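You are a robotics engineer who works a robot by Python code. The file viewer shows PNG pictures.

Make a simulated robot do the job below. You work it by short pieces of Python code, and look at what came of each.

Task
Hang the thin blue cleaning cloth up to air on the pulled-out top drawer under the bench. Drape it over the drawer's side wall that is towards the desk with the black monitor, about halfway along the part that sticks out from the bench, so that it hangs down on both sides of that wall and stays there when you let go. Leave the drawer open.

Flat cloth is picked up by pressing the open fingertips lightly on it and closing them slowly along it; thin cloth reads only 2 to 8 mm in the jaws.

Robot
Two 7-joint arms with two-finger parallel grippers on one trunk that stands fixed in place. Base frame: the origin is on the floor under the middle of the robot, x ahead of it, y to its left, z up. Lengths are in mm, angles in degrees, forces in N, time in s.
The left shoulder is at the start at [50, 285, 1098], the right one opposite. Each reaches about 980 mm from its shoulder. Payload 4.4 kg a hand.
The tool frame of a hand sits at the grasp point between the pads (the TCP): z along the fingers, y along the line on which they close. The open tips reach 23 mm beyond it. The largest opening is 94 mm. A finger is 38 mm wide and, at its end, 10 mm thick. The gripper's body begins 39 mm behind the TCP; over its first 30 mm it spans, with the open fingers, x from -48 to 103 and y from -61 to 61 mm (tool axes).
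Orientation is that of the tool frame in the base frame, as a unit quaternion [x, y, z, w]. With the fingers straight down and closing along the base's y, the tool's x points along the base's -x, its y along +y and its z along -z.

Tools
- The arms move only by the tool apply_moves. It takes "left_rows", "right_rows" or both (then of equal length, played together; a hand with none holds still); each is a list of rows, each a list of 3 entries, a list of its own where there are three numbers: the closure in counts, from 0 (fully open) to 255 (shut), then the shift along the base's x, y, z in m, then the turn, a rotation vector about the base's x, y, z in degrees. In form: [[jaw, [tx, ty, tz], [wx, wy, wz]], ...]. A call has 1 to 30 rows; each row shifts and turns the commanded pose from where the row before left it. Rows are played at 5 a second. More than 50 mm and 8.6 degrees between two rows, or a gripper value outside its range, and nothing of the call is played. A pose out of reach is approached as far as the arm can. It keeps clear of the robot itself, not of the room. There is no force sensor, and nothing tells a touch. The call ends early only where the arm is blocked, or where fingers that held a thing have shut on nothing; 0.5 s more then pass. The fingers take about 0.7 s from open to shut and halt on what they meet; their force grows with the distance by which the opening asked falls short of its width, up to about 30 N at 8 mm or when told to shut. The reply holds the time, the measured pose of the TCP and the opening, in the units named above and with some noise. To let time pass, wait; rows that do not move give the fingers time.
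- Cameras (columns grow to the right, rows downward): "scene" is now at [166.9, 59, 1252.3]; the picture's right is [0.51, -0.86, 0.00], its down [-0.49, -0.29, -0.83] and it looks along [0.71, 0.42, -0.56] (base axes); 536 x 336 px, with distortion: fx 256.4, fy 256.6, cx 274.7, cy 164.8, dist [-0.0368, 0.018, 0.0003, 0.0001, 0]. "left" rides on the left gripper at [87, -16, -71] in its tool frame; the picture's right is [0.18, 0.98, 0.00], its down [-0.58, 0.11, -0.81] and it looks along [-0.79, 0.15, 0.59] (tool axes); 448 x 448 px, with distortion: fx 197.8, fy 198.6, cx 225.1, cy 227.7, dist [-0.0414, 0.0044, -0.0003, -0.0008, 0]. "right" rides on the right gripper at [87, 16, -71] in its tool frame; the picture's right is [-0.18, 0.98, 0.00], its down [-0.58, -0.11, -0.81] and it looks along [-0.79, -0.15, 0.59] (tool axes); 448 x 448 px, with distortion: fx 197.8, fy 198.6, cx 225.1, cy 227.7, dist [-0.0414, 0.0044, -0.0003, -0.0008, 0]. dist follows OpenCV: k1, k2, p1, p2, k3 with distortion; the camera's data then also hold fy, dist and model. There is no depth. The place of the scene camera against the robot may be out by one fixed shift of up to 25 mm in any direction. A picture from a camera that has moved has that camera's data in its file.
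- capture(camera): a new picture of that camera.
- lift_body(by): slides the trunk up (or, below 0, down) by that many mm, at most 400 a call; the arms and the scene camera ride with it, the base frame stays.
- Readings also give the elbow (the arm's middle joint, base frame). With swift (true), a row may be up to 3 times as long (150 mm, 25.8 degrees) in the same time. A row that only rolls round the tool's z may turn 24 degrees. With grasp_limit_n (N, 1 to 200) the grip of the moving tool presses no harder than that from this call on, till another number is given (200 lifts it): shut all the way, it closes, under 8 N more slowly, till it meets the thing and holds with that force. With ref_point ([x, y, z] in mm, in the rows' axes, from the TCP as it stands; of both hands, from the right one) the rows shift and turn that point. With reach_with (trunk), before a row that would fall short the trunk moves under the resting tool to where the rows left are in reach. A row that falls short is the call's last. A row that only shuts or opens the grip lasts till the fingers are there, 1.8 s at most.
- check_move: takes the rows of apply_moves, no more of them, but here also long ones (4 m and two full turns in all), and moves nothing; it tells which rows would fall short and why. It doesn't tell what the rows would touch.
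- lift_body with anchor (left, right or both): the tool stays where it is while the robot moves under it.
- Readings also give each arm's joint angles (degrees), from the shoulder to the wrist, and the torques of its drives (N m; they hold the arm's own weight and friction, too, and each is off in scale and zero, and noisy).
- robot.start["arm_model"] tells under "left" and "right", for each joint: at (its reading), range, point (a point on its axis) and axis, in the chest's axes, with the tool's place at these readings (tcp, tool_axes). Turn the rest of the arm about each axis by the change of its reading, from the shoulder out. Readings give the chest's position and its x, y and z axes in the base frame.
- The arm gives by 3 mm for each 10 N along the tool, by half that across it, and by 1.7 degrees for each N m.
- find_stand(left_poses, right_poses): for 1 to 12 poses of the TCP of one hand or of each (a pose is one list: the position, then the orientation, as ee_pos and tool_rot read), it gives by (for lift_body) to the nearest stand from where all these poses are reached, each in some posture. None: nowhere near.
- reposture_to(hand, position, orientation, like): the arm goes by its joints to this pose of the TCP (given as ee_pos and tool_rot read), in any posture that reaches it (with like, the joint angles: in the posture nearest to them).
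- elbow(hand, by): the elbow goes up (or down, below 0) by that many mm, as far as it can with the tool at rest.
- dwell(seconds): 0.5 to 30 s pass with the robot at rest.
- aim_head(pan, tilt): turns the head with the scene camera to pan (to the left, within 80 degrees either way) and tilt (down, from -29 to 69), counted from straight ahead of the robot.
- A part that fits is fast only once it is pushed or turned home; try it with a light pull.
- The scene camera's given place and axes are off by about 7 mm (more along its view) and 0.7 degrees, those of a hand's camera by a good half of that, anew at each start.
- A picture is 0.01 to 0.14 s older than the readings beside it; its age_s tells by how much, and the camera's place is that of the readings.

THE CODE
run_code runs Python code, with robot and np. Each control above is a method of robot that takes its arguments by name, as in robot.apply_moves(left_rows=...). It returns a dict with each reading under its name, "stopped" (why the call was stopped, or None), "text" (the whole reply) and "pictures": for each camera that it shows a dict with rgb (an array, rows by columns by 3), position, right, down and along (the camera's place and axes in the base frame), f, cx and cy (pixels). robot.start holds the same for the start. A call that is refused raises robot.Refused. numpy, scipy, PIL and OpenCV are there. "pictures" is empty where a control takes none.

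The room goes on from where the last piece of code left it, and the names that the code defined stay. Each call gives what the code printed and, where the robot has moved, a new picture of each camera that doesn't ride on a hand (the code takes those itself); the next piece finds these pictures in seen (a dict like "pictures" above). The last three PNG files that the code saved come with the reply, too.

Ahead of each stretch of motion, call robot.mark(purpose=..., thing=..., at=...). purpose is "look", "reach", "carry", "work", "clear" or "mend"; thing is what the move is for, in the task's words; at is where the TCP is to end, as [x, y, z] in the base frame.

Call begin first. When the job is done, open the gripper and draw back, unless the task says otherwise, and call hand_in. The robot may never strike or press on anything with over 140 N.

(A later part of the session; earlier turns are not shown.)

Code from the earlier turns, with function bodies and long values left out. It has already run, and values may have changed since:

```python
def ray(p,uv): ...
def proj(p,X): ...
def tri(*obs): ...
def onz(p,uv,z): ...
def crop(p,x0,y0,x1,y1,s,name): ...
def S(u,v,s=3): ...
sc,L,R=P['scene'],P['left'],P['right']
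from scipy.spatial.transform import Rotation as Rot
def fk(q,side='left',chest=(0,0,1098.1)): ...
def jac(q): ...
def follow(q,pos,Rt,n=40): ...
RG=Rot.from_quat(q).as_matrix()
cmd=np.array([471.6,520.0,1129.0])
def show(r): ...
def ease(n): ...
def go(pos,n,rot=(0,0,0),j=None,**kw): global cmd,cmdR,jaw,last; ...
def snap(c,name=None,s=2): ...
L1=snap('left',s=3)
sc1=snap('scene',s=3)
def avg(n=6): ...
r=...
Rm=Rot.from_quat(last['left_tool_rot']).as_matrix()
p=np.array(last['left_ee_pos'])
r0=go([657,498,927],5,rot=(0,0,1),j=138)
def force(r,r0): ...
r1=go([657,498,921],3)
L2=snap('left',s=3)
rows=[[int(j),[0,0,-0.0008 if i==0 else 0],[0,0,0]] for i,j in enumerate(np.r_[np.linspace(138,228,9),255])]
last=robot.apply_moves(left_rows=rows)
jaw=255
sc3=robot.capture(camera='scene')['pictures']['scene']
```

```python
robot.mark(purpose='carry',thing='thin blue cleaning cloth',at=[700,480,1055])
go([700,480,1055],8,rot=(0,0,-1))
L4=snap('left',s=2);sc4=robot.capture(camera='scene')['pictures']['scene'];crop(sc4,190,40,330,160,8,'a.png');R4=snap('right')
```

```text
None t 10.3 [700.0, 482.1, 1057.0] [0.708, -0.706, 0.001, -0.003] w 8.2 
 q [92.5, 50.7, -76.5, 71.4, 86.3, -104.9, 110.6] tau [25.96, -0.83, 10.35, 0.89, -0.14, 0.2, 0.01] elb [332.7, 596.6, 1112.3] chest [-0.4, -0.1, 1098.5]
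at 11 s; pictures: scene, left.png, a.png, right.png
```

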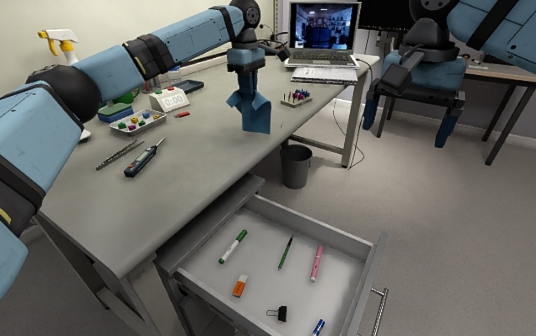

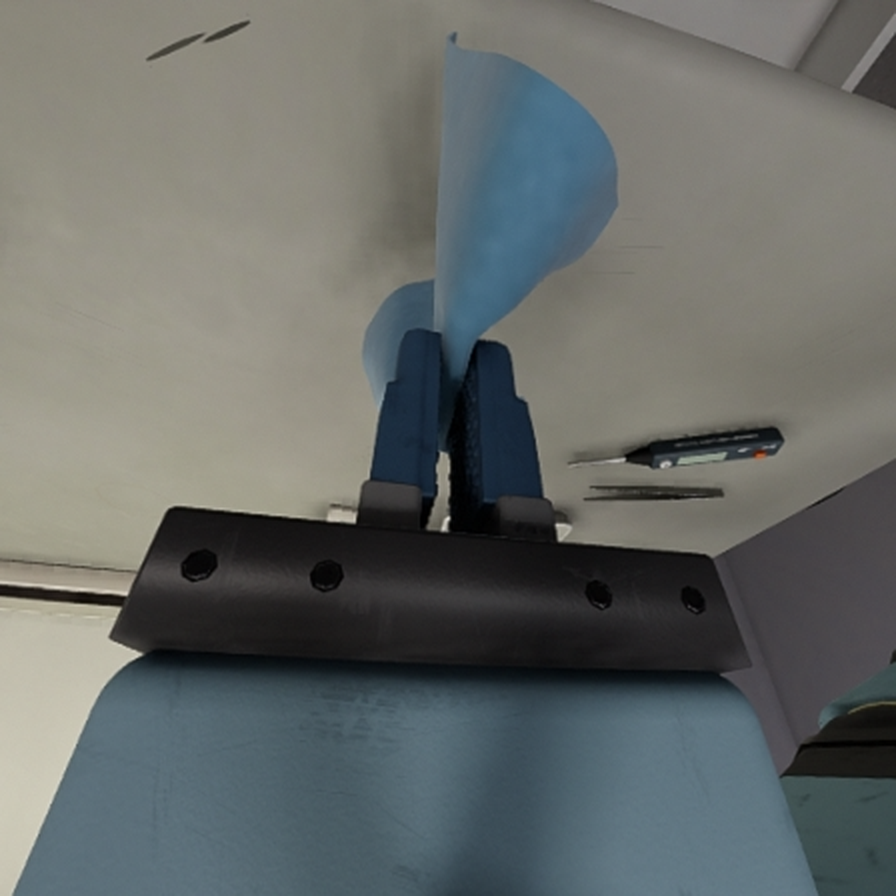

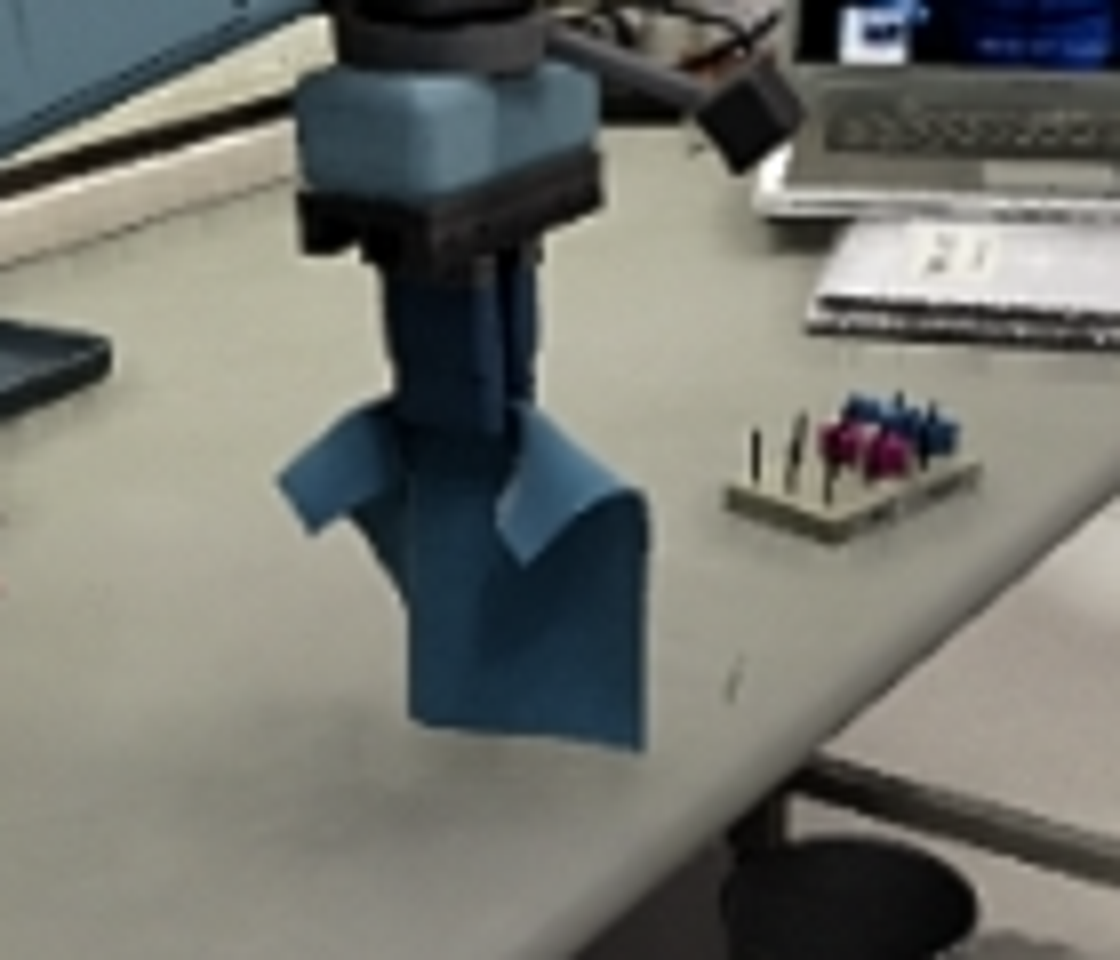

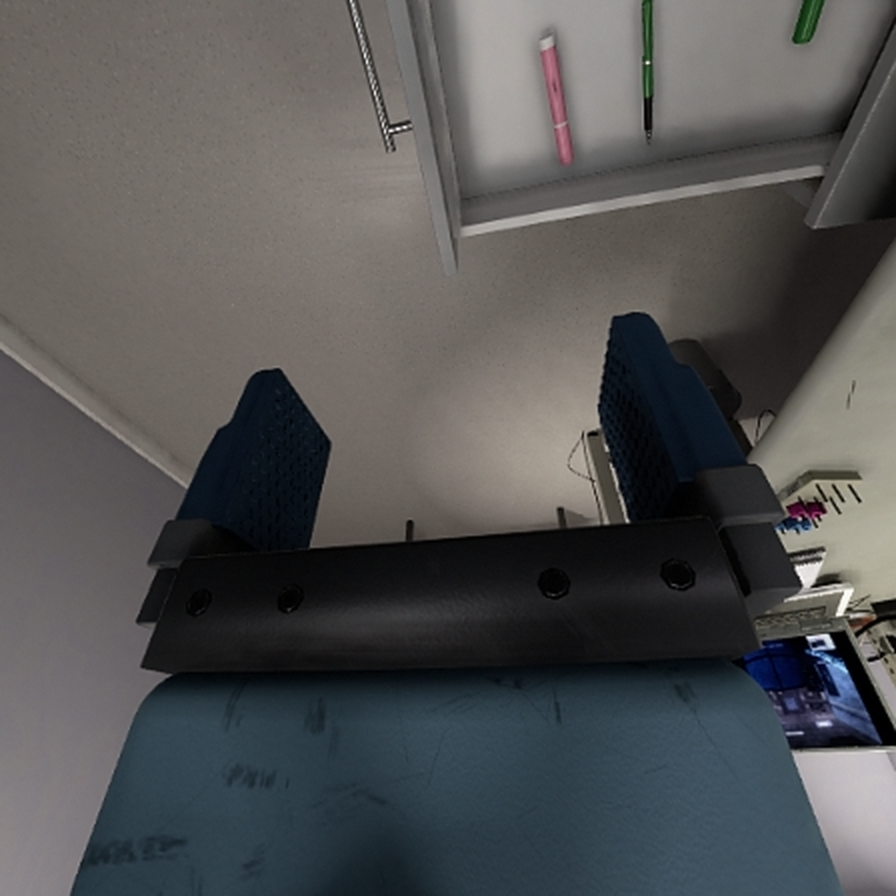

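```python
def swivel(q,dz):
    q=np.array(q,float);p0,R0,pts,_=fk(q);z0=pts[3][2]
    for k in range(300):
        n=np.linalg.svd(jac(q))[2][-1]
        if fk(q+n*.1)[2][3][2]<fk(q)[2][3][2]: n=-n
        q=follow(q+n,p0,R0,2)
        if fk(q)[2][3][2]-z0>=dz:break
    return q
def clear(q):
    p,_,pts,_=fk(q)
    seg=np.vstack([np.linspace(pts[2],pts[3],20),np.linspace(pts[3],pts[4],10),np.linspace(pts[4],pts[5],20)])
    d=np.hypot(np.maximum(0,395-seg[:,1]),np.maximum(0,seg[:,2]-900)).min()
    rh=np.linspace([562,81,1080],[562,81,1270],10)
    return round(d),round(np.linalg.norm(seg[:,None]-rh,axis=2).min()),pts[3].round()
qa=follow(last['left_joint angles'],np.array([740,230,960.]),RG);print(qa.round(),clear(qa))
for dz in (80,120,150):
    qq=swivel(qa,dz);print(dz,qq.round(),clear(qq))
    for pos in [(740,230,730),(665,230,690),(660,230,850)]:
        qq=follow(qq,np.array(pos,float),RG);print('   ',pos,qq.round(),clear(qq))
```

```text
[ 86.  29. -79.  71.  84. -97. 131.] (176, 229, array([ 425.,  473., 1076.]))
80 [ 100.   29. -104.   71.  101.  -84.  130.] (222, 229, array([ 422.,  471., 1157.]))
    (740, 230, 730) [  83.   25. -109.   62.   94.  -68.  128.] (85, 275, array([ 436.,  443., 1042.]))
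    (665, 230, 690) [  82.   31. -112.   77.   88.  -63.  139.] (54, 284, array([ 416.,  483., 1036.]))
    (660, 230, 850) [  94.   36. -108.   88.   94.  -74.  141.] (161, 191, array([ 401.,  516., 1118.]))
120 [ 106.   27. -116.   71.  110.  -78.  128.] (236, 227, array([ 420.,  459., 1197.]))
    (740, 230, 730) [  88.   22. -120.   62.  104.  -62.  127.] (103, 267, array([ 445.,  428., 1076.]))
    (665, 230, 690) [  89.   27. -125.   77.   97.  -55.  138.] (77, 275, array([ 430.,  463., 1078.]))
    (660, 230, 850) [ 103.   33. -121.   88.  103.  -66.  140.] (179, 191, array([ 406.,  497., 1168.]))
150 [ 111.   24. -125.   71.  118.  -74.  126.] (246, 225, array([ 418.,  443., 1227.]))
    (740, 230, 730) [  92.   20. -129.   62.  112.  -58.  125.] (116, 258, array([ 451.,  413., 1100.]))
    (665, 230, 690) [  94.   24. -134.   77.  105.  -49.  137.] (95, 266, array([ 441.,  441., 1108.]))
    (660, 230, 850) [ 109.   29. -131.   88.  110.  -60.  137.] (190, 191, array([ 409.,  475., 1206.]))
at 11 s; pictures: none, as the robot has not moved
```

```python
robot.mark(purpose='carry',thing='thin blue cleaning cloth',at=[735,235,830])
go([730,235,1030],9)
L5=snap('left',name='l5',s=3)
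last=robot.elbow(hand='left',by=160);show(last)
qq=last['left_joint angles']
for pos in [(735,235,830),(740,230,730),(665,230,690)]:
    qq=follow(qq,np.array(pos,float),RG);print('   ',pos,qq.round(),clear(qq))
```

```text
None t 13.9 [729.9, 232.8, 1031.2] [0.708, -0.706, 0.001, -0.003] w 8.2 
 q [90.4, 29.9, -77.3, 71.9, 86.0, -102.3, 131.8] tau [29.53, 0.26, 11.31, 0.72, -0.07, 0.26, 0.0] elb [425.7, 479.1, 1107.7] chest [-0.1, 0.4, 1102.2]
None t 16.3 [729.7, 232.8, 1031.5] [0.708, -0.706, 0.001, -0.003] w 8.2 
 q [118.4, 24.3, -127.6, 71.8, 122.7, -76.8, 125.2] tau [29.13, -1.76, 9.29, -6.74, -0.09, 0.1, -0.03] elb [396.0, 445.2, 1270.0] chest [-1.7, -0.3, 1097.9]
    (735, 235, 830) [ 103.   22. -132.   70.  117.  -62.  126.] (176, 233, array([ 437.,  430., 1175.]))
    (740, 230, 730) [  93.   19. -133.   62.  116.  -56.  124.] (121, 254, array([ 453.,  406., 1109.]))
    (665, 230, 690) [  95.   22. -138.   77.  109.  -47.  136.] (102, 261, array([ 444.,  430., 1120.]))
at 16 s; pictures: scene, l5.png
```

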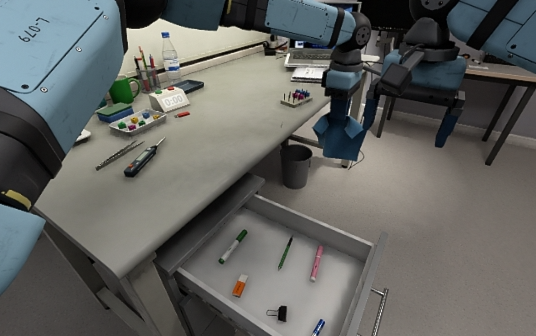

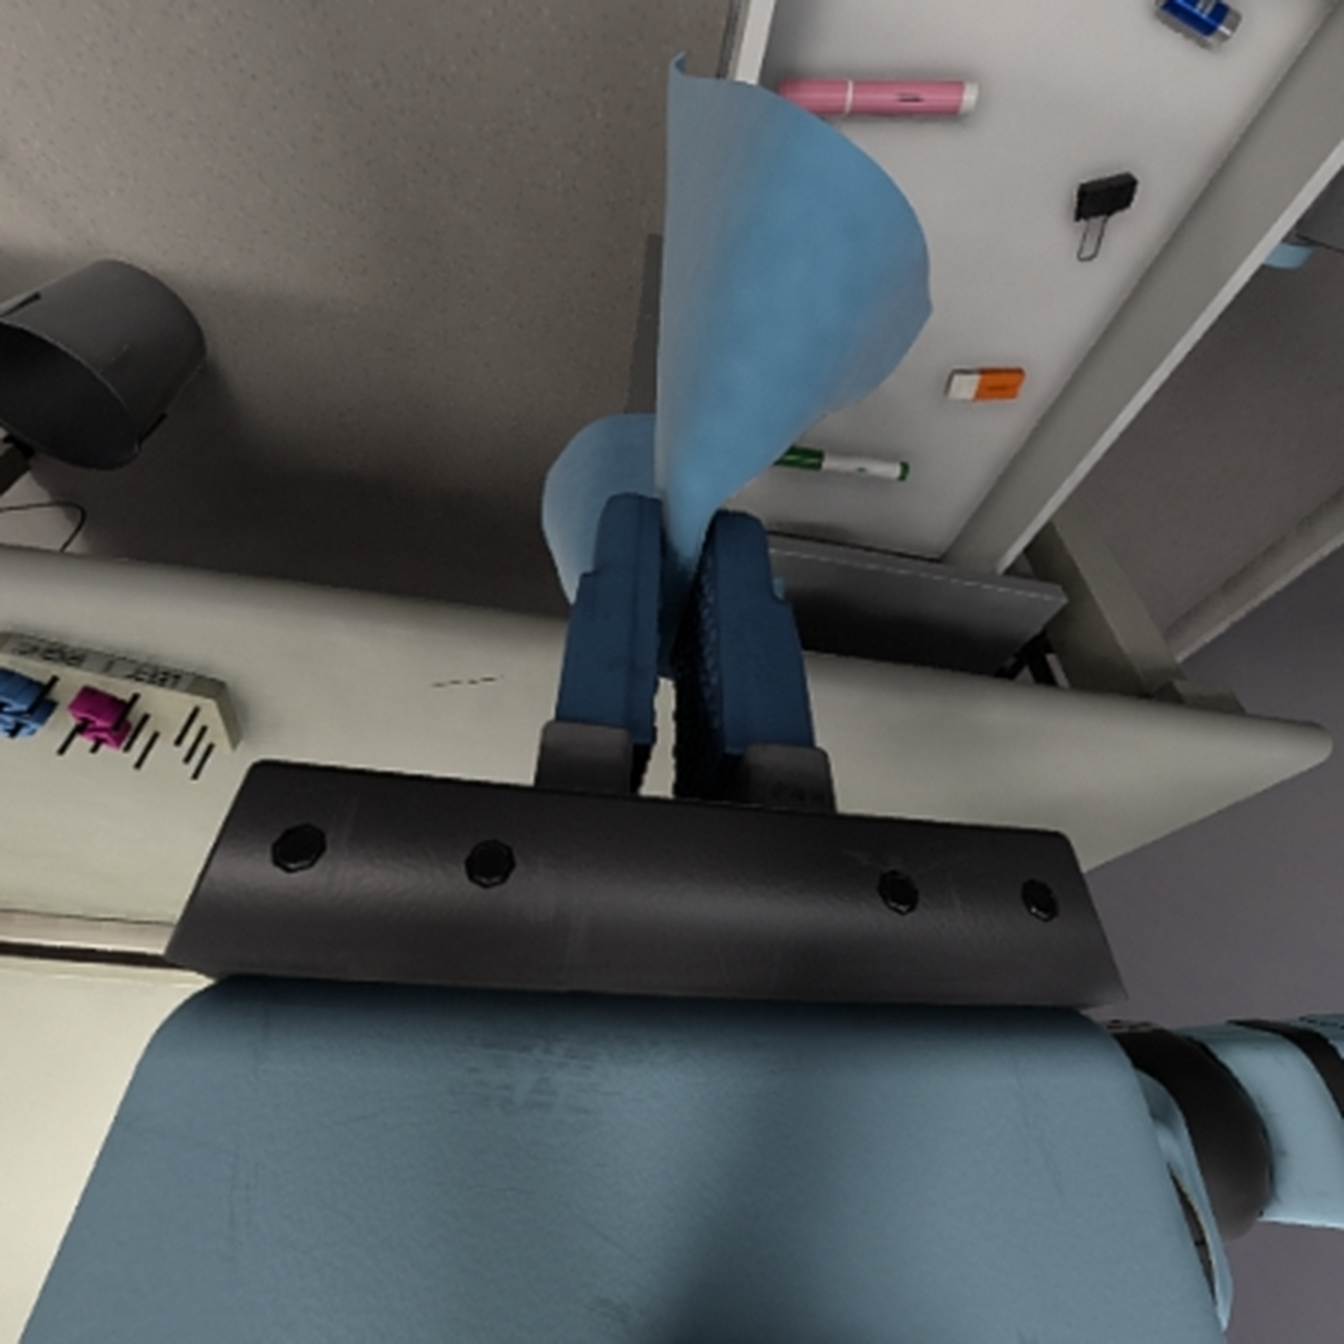

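```python
go([738,233,830],8);print(clear(last['left_joint angles']));r6=last
L6=snap('left',s=3);sc6=snap('scene',s=3);R6=snap('right',s=3)
```

```text
None t 18.7 [738.1, 234.5, 830.8] [0.708, -0.706, 0.001, -0.003] w 8.2 
 q [99.5, 24.2, -124.6, 69.2, 110.3, -65.3, 128.1] tau [30.7, 0.03, 8.9, -4.14, -0.07, 0.1, 0.05] elb [434.4, 440.7, 1152.1] chest [-0.5, -0.1, 1099.6]
(170, 236, array([ 436.,  442., 1151.]))
at 20 s; pictures: scene, left.png, scene.png, right.png
```

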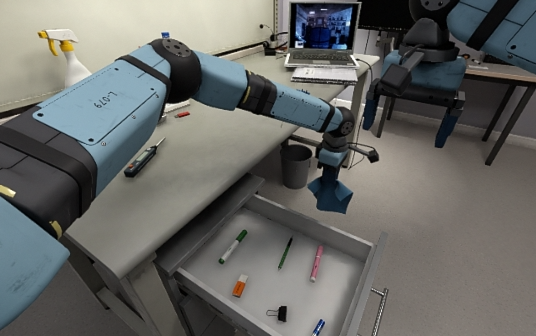

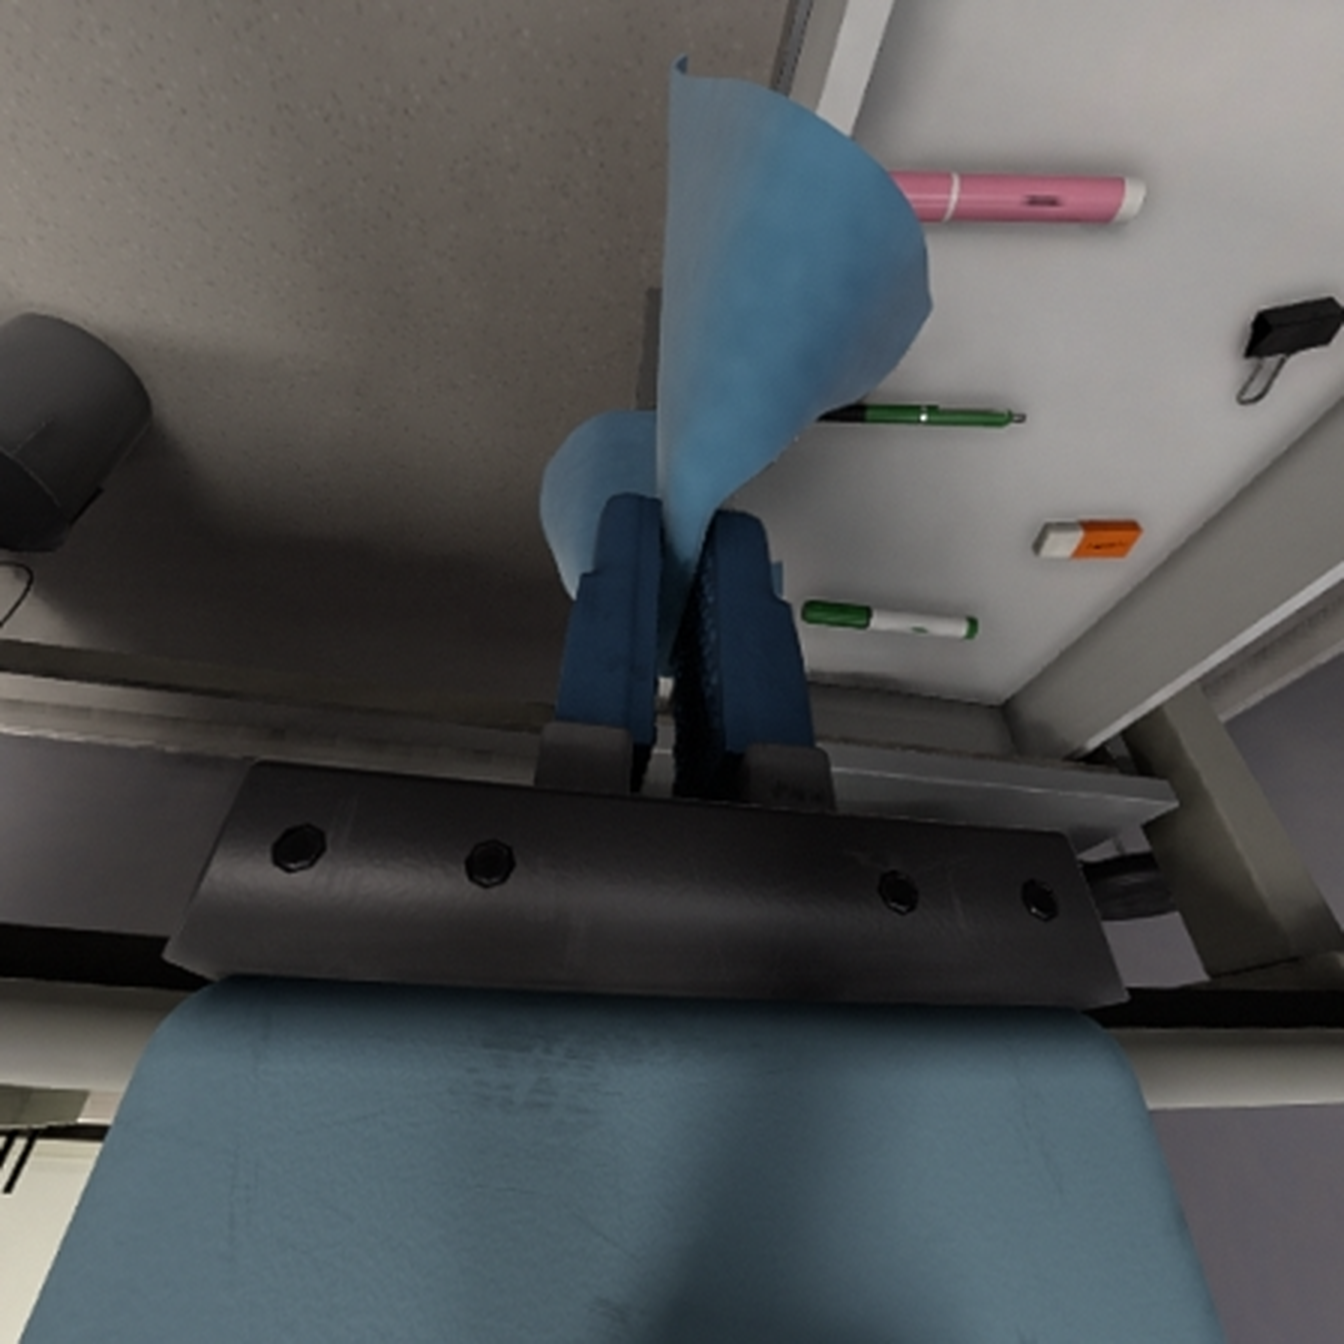

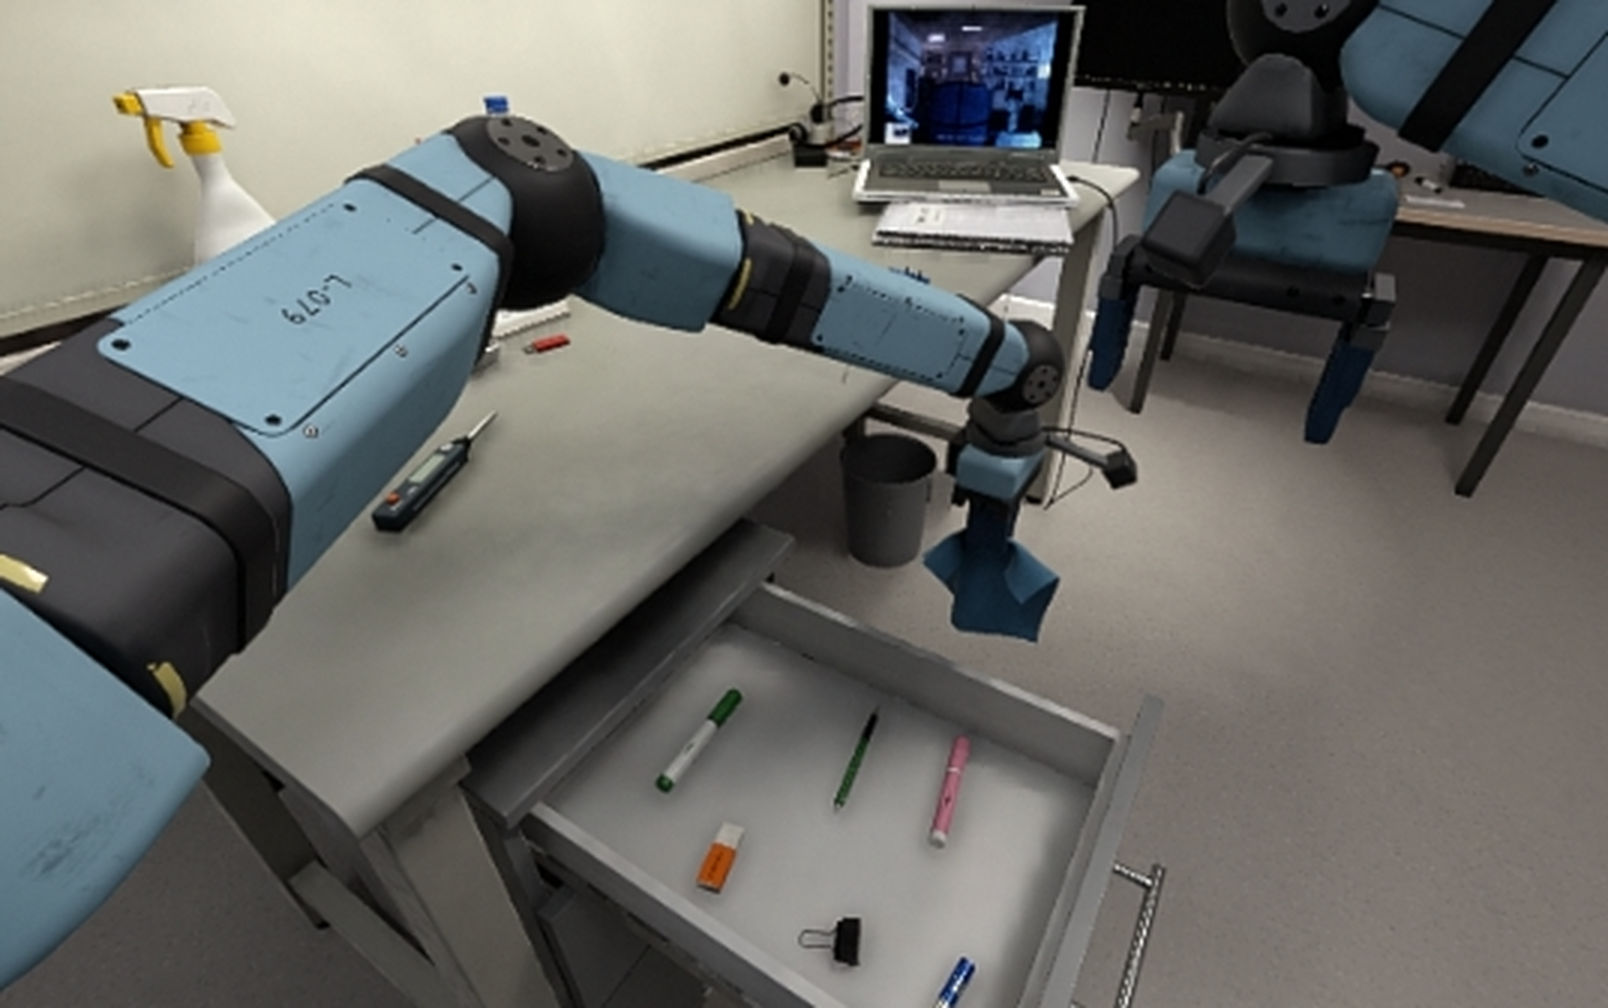

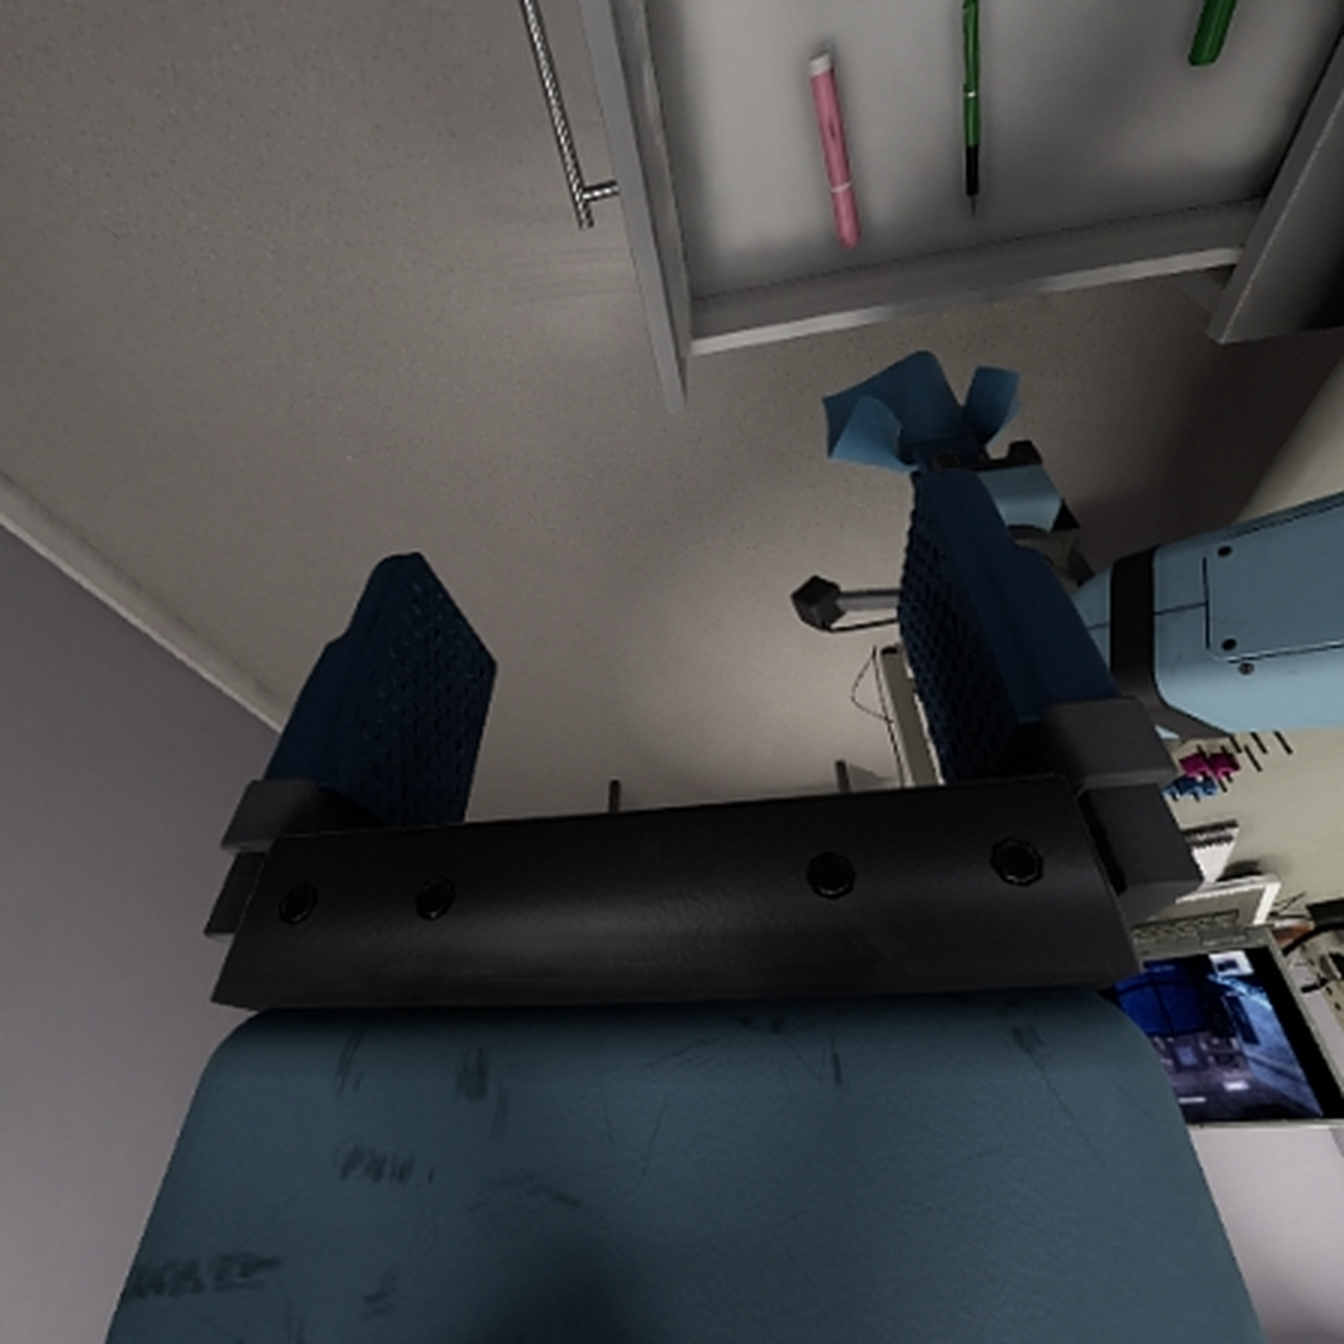

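```python
from scipy.optimize import least_squares
def adj(p,e):
    B=np.stack([p['right'],p['down'],p['along']],1);B2=B@Rot.from_rotvec(e[3:],degrees=True).as_matrix()
    return dict(p,position=p['position']+B@e[:3],right=B2[:,0],down=B2[:,1],along=B2[:,2])
V={'s':(sc,0,3),'s6':(sc6,0,3),'L':(L,1,2),'L1':(L1,1,3),'L2':(L2,1,3),'L4':(L4,1,2),'L5':(L5,1,3),'L6':(L6,1,3),'R':(R,2,2),'R6':(R6,2,3)}
pts={'c1':{'s':(758,458),'L':(310,329),'L1':(990,76),'L2':(1078,161)},
'c2':{'s':(628,414),'L':(480,352),'L1':(750,646),'L2':(740,769)},
'c3':{'s':(719,355),'L':(456,451),'L1':(310,601),'L2':(218,722)},
'c4':{'s':(839,387),'L':(329,436),'R':(857,373)},
'btn':{'s':(393,497),'L':(661,48),'L1':(1176,788),'L2':(1206,901),'L4':(761,455)},
'tip':{'s':(495,411),'L':(622,313),'L4':(567,465)},
'pinkring':{'s':(956,769),'L':(197,167),'R6':(841,188),'L5':(850,97),'L6':(954,196)},
'pinkend':{'s':(938,836),'L':(163,97),'R6':(822,71),'L5':(964,98),'L6':(1124,200)},
'gring':{'R6':(971,94),'L6':(923,415),'L':(262,146)},
'gcap':{'s':(714,720),'L5':(823,461),'L6':(870,617)},
'eraser':{'s':(725,845),'L5':(977,385),'L6':(1079,540)},
'clip':{'s':(848,941),'L5':(1106,197),'L6':(1295,327)},
'wf':{'s':(1118,733),'R':(462,231),'L':(84,228)},
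'fc':{'s':(1153,698),'R':(450,274),'L':(80,261)},
'cab':{'s':(794,540),'R':(813,227)},
'cab2':{'s':(507,819),'L5':(1066,600),'L6':(1178,804)},
'hem':{'s6':(1036,641),'R6':(823,400),'L6':(683,55)},
'ear':{'s6':(1021,604),'R6':(862,397),'L6':(932,305)},
}
line={'s':[(790,594),(950,662),(1100,726)],'R':[(480,228),(640,200),(810,171)],'L':[(100,231),(275,257)],'L5':[(761,2),(745,75)],'L6':[(870,2),(838,110)]}
names=list(pts)
X0=np.array([tri(*[(V[v][0],S(*uv,V[v][2])) for v,uv in pts[n].items()])[0] for n in names])
def res(x):
    E=x[:18].reshape(3,6);w=x[18:21];X=x[21:].reshape(-1,3);C={v:adj(p,E[i]) for v,(p,i,s) in V.items()};o=[]
    for n,Xi in zip(names,X):
        for v,uv in pts[n].items(): o+=list((proj(C[v],Xi)[0]-S(*uv,V[v][2]))/.7)
        if n in('c1','c2','c3','c4'):o.append((Xi[2]-901)/1.5)
    for v,l in line.items():
        for uv in l:
            oo,d=ray(C[v],S(*uv,V[v][2]));a=np.array([w[0],235,w[1]]);n=np.cross(d,[w[2],1,0]);o.append((a-oo)@n/np.linalg.norm(n)/np.linalg.norm(a-oo)*220/.7)
    o+=list((E/np.array([[15]*3+[.6]*3,[3]*3+[.4]*3,[3]*3+[.4]*3])).ravel())
    return np.array(o)
sol=least_squares(res,np.r_[np.zeros(18),695,675,0,X0.ravel()],loss='soft_l1')
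E=sol.x[:18].reshape(3,6);print(E.round(2),'\nwall',sol.x[18:21].round(3),'rms',sol.fun.std())
for n,X in zip(names,sol.x[21:].reshape(-1,3)):print(n,X.round(1))
wx,wz,_=sol.x[18:21]
print('thick',onz(adj(L6,E[1]),S(848,2),wz),onz(adj(L6,E[1]),S(893,2),wz))
o,d=ray(adj(sc,E[0]),S(1095,787));print('floor',o+d*(wx-6-o[0])/d[0])
print('bench edge',[onz(adj(L,E[1]),S(*uv,2),895) for uv in [(247,0),(282,260),(320,510)]])
print('hem mid',tri((adj(sc6,E[0]),S(957,629)),(adj(R6,E[2]),S(928,351))))
```

```text
[[-16.86 -14.19 -14.41  -1.02  -0.09  -0.13]
 [  3.75  -0.82   3.55  -0.09  -0.61  -0.19]
 [  0.58  -3.57  -0.52   0.16  -0.09   0.03]] 
wall [700.087 660.354  -0.   ] rms 0.8955587476376933
c1 [621.9 420.  901.6]
c2 [619.6 574.7 902.1]
c3 [777.5 581.8 900.8]
c4 [778.2 425.9 900.4]
btn [400.  613.8 922.5]
tip [550.6 678.5 909.3]
pinkring [628.7 199.6 594.4]
pinkend [557.4 185.5 592.9]
gring [590.5 293.1 588.6]
gcap [551.3 446.8 594.6]
eraser [444.8 352.2 590.2]
clip [430.2 211.8 587.4]
wf [695.3  68.8 666.9]
fc [739.6  47.7 680.1]
cab [734.1 459.8 716.3]
cab2 [321.3 465.1 715.4]
hem [747.9 169.8 689.4]
ear [698.4 183.5 779.1]
thick [705.8 154.1 660.4] [694.  151.7 660.4]
floor [694.08662781  71.38909532 578.05380065]
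bench edge [array([423.2, 404.5, 895. ]), array([564.6, 402.6, 895. ]), array([978.6, 397.9, 895. ])]
hem mid (array([717.8, 248.5, 695.1]), [2.2, 2.2])
at 20 s; pictures: none, as the robot has not moved
```

```python
A=adj(L6,E[1])
for uv in [(655,410),(600,412),(560,440),(540,490),(545,530),(560,565),(578,598)]: print(uv,onz(A,S(*uv),692))
crop(R6,260,100,360,170,10,'a.png');crop(sc6,295,160,375,230,12,'b.png');crop(L6,160,110,280,230,8,'c.png')
```

```text
(655, 410) [740.5 261.9 692. ]
(600, 412) [760.1 266.4 692. ]
(560, 440) [774.1 280.5 692. ]
(540, 490) [781.6 304.7 692. ]
(545, 530) [779.4 325.2 692. ]
(560, 565) [772.3 344.6 692. ]
(578, 598) [763.  364.9 692. ]
at 20 s; pictures: a.png, b.png, c.png
```

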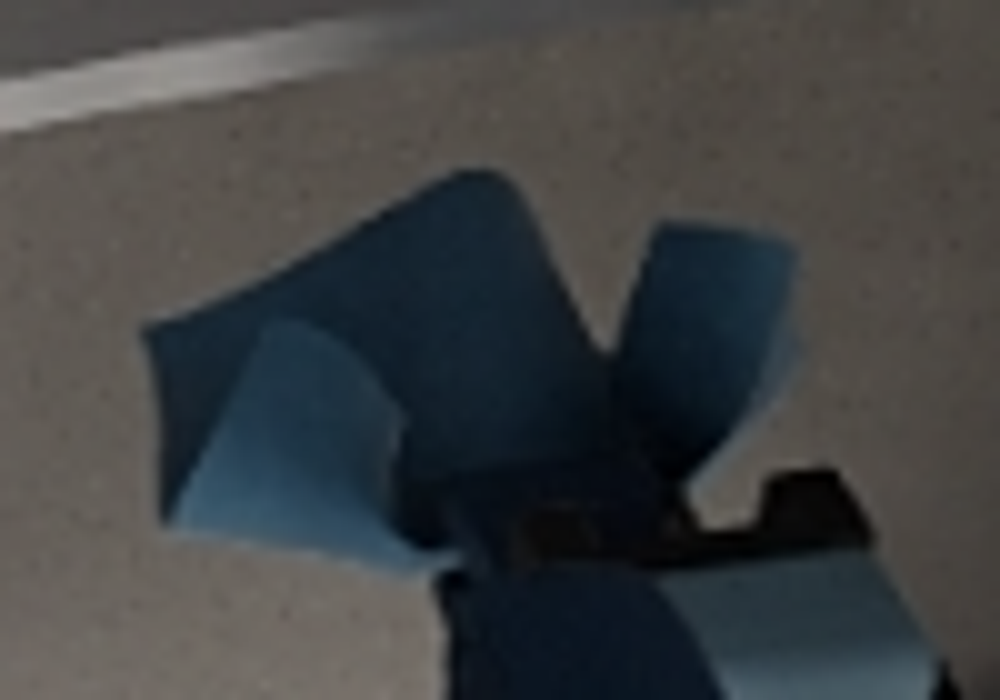

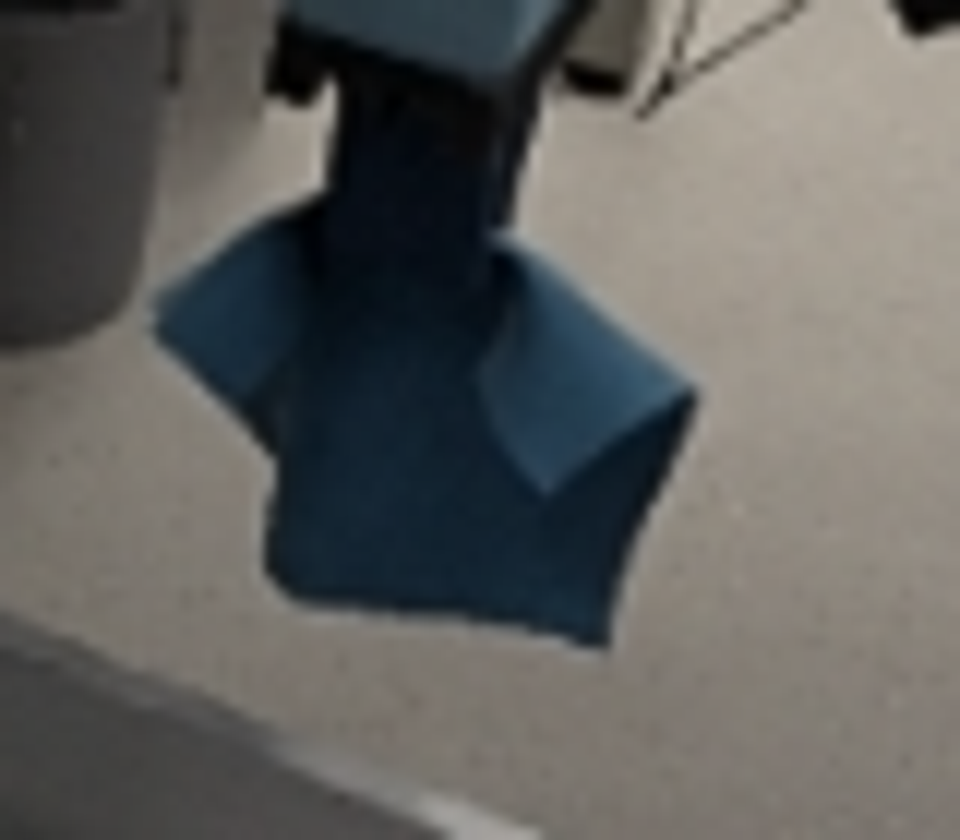

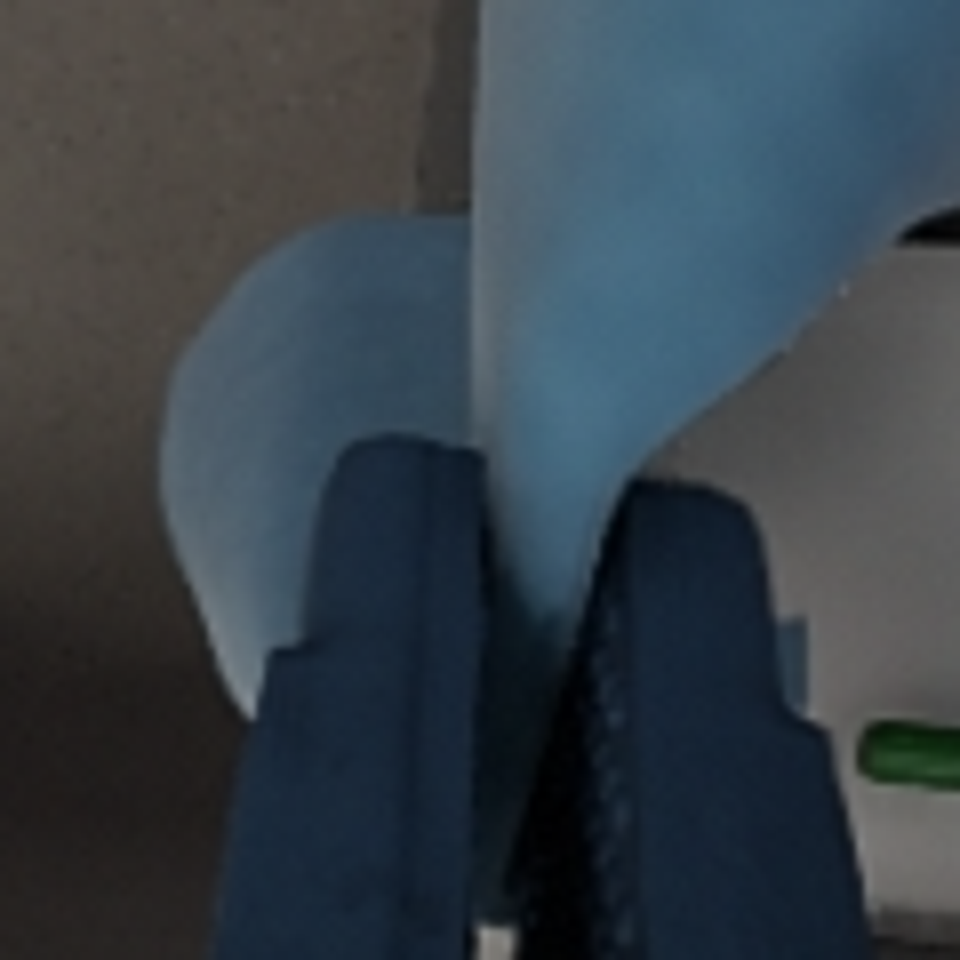

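```python
def path(W,J=None):
    global cmd,jaw,last
    rows=[];c=cmd.copy()
    for i,w in enumerate(W):
        w=np.array(w,float);rows.append([int(jaw if J is None else J[i]),list((w-c)/1000),[0,0,0]]);c=w
    last=robot.apply_moves(left_rows=rows);cmd=c;jaw=rows[-1][0];show(last);print(clear(last['left_joint angles']))
W=[(741,235,822),(745,237,806),(748,239,787),(748,240,768),(746,240,753),(739,240,744),(728,240,740),(716,240,737),(704,240,732),(693,240,726),(684,240,719),(678,240,713)]
qq=last['left_joint angles']
for pos in [W[5],W[-1],(662,240,690)]:
    qq=follow(qq,np.array(pos,float),RG);print(pos,clear(qq))
if clear(qq)[0]>75:
    robot.mark(purpose='carry',thing='thin blue cleaning cloth',at=[663,240,692])
    path(W)
    L7=snap('left');sc7=robot.capture(camera='scene')['pictures']['scene'];R7=robot.capture(camera='right')['pictures']['right']
    crop(R7,230,50,400,170,7,'a.png');crop(sc7,245,160,385,270,8,'b.png')
```

```text
(739, 240, 744) (113, 264, array([ 445.,  430., 1100.]))
(678, 240, 713) (94, 268, array([ 434.,  457., 1107.]))
(662, 240, 690) (81, 277, array([ 433.,  458., 1098.]))
None t 22.6 [679.4, 240.5, 713.1] [0.708, -0.706, 0.0, 0.001] w 8.2 
 q [90.8, 27.8, -124.9, 76.4, 100.2, -56.8, 135.5] tau [28.54, 0.1, 9.09, -2.64, 0.06, -0.02, -0.05] elb [430.0, 467.7, 1091.2] chest [0.0, -0.1, 1097.5]
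(87, 272, array([ 429.,  466., 1092.]))
at 23 s; pictures: scene, left.png, a.png, b.png
```

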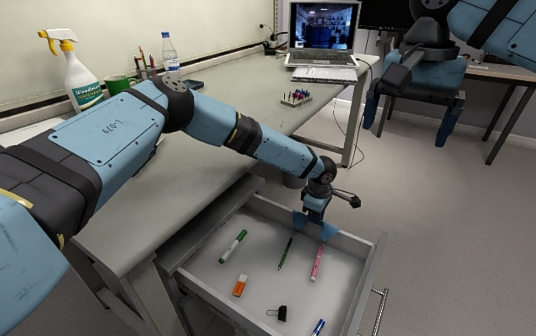

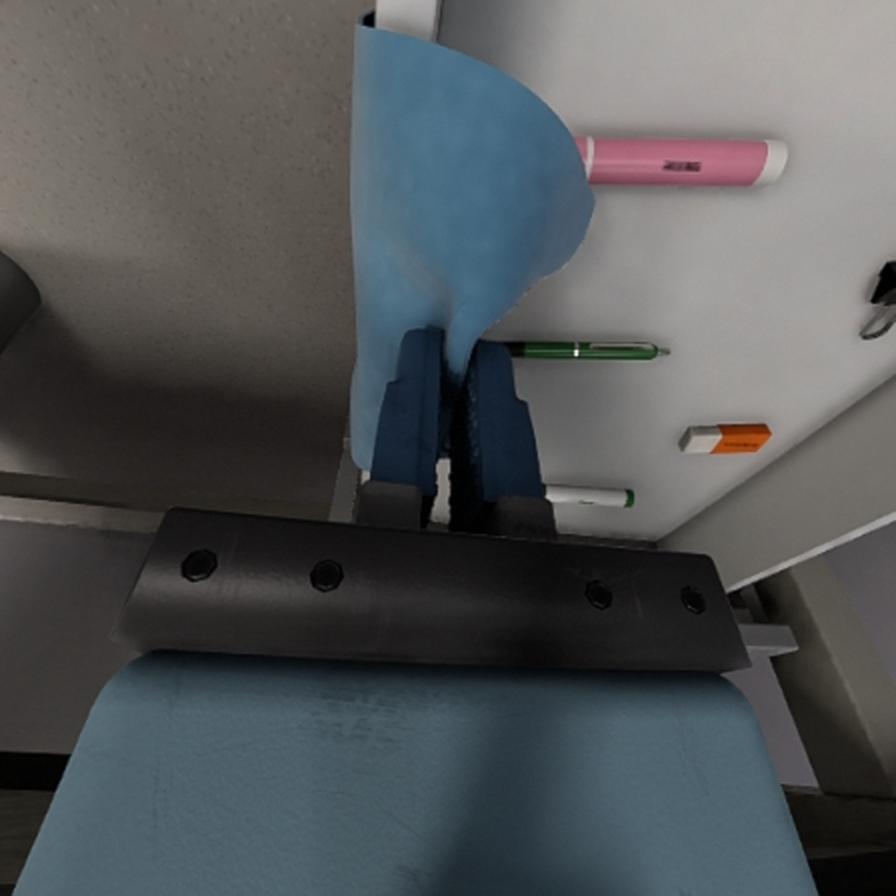

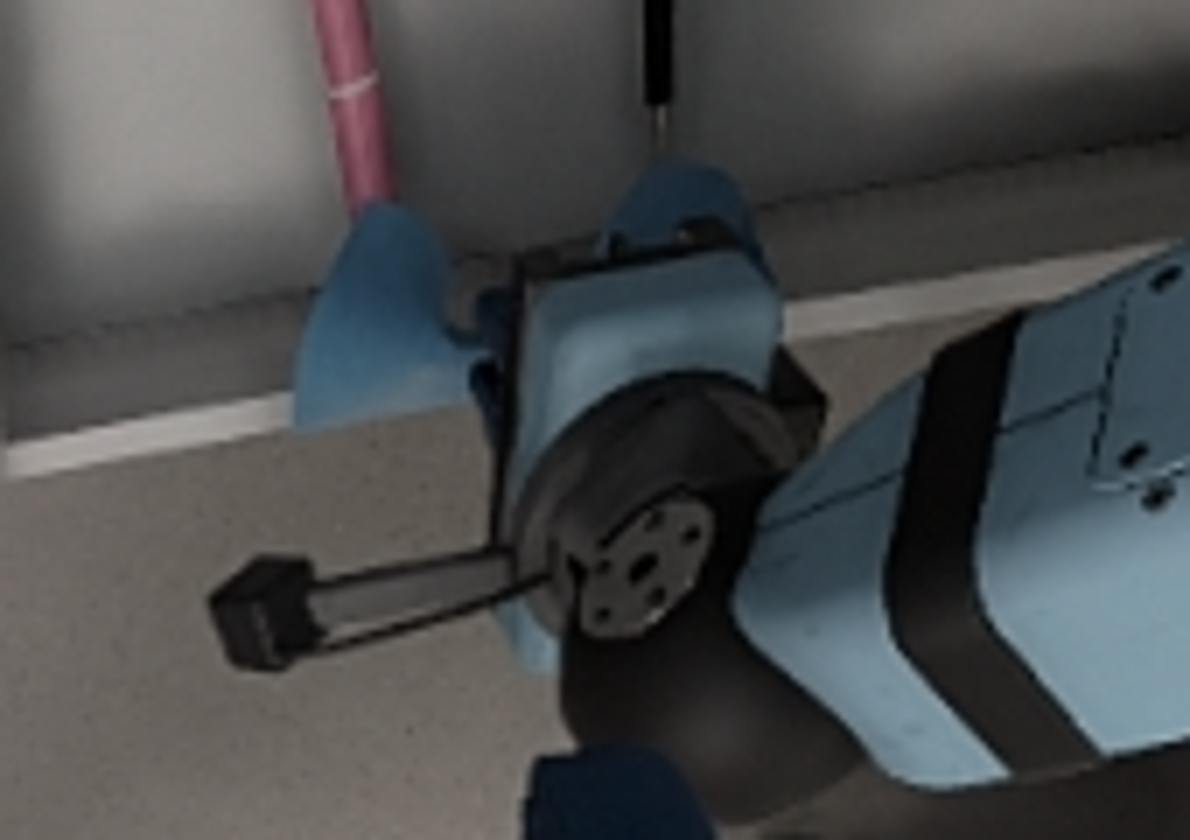

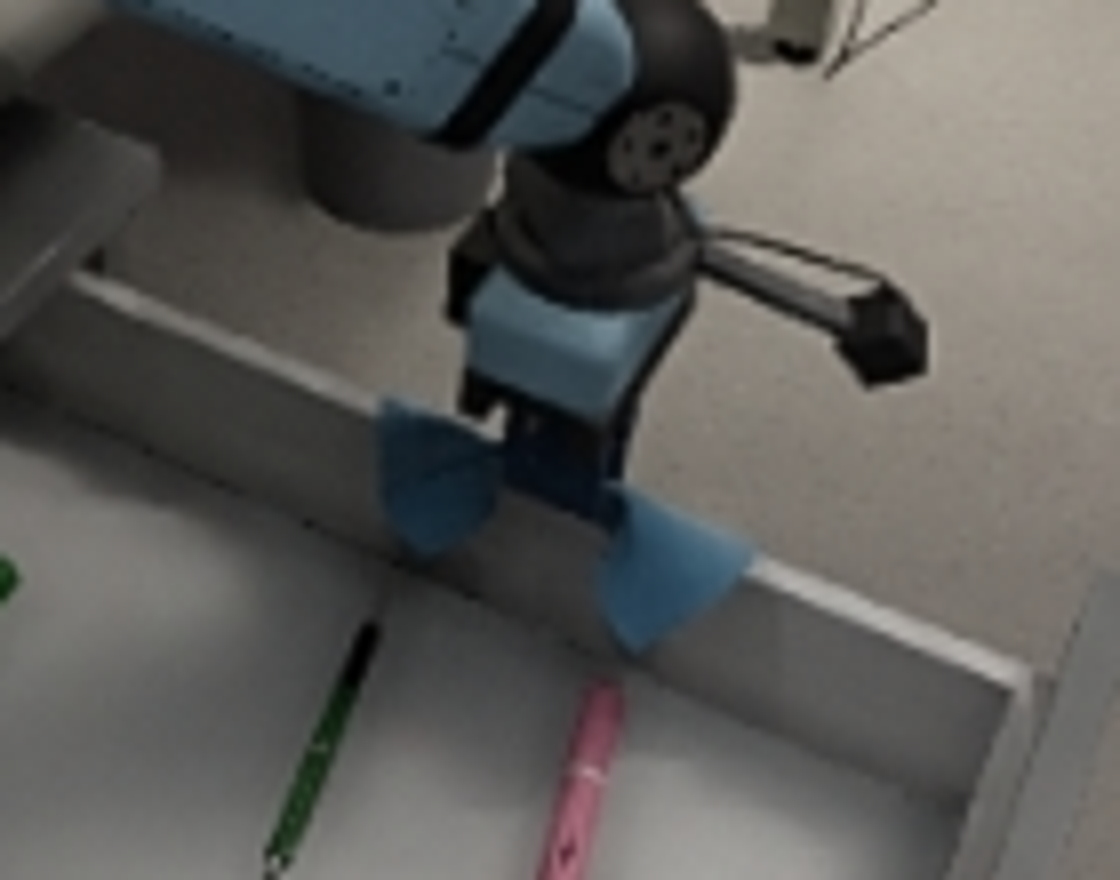

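```python
print('inner corner',tri((adj(sc7,E[0]),(324.3,241.4)),(adj(R7,E[2]),(282.1,78.5)),(adj(L7,E[1]),S(595,203,2))))
r7=last
path([(673,240,709),(666,240,702),(661,240,696),(659,240,692)]);print(force(last,r7))
robot.mark(purpose='clear',thing='thin blue cleaning cloth',at=[655,240,692])
path([(659,240,692),(658,240,692),(656,240,692),(654,240,692)],J=[220,200,180,160])
L8=snap('left');sc8=robot.capture(camera='scene')['pictures']['scene'];R8=robot.capture(camera='right')['pictures']['right']
crop(R8,230,50,400,170,7,'a.png');crop(sc8,245,160,385,270,8,'b.png')
```

```text
inner corner (array([642.8, 193.9, 654.8]), [1.6, 0.2, 1.6])
None t 24.4 [659.9, 241.1, 691.3] [0.708, -0.706, -0.001, 0.002] w 8.2 
 q [87.9, 29.3, -123.2, 78.7, 95.6, -56.2, 138.4] tau [27.85, 0.24, 9.37, -1.15, -0.15, 0.09, 0.05] elb [421.5, 476.2, 1074.4] chest [0.9, 0.2, 1100.6]
(68, 283, array([ 424.,  476., 1073.]))
[ 3.1  0.2 -1.3]
None t 26.1 [654.9, 240.7, 693.1] [0.708, -0.706, -0.001, 0.001] w 35.2 
 q [88.1, 29.8, -123.3, 79.8, 95.2, -56.1, 139.1] tau [27.62, -0.29, 9.61, -0.92, -0.03, 0.13, -0.03] elb [421.4, 478.9, 1075.7] chest [0.8, 0.2, 1100.6]
(67, 283, array([ 422.,  479., 1075.]))
at 26 s; pictures: scene, left.png, a.png, b.png
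```

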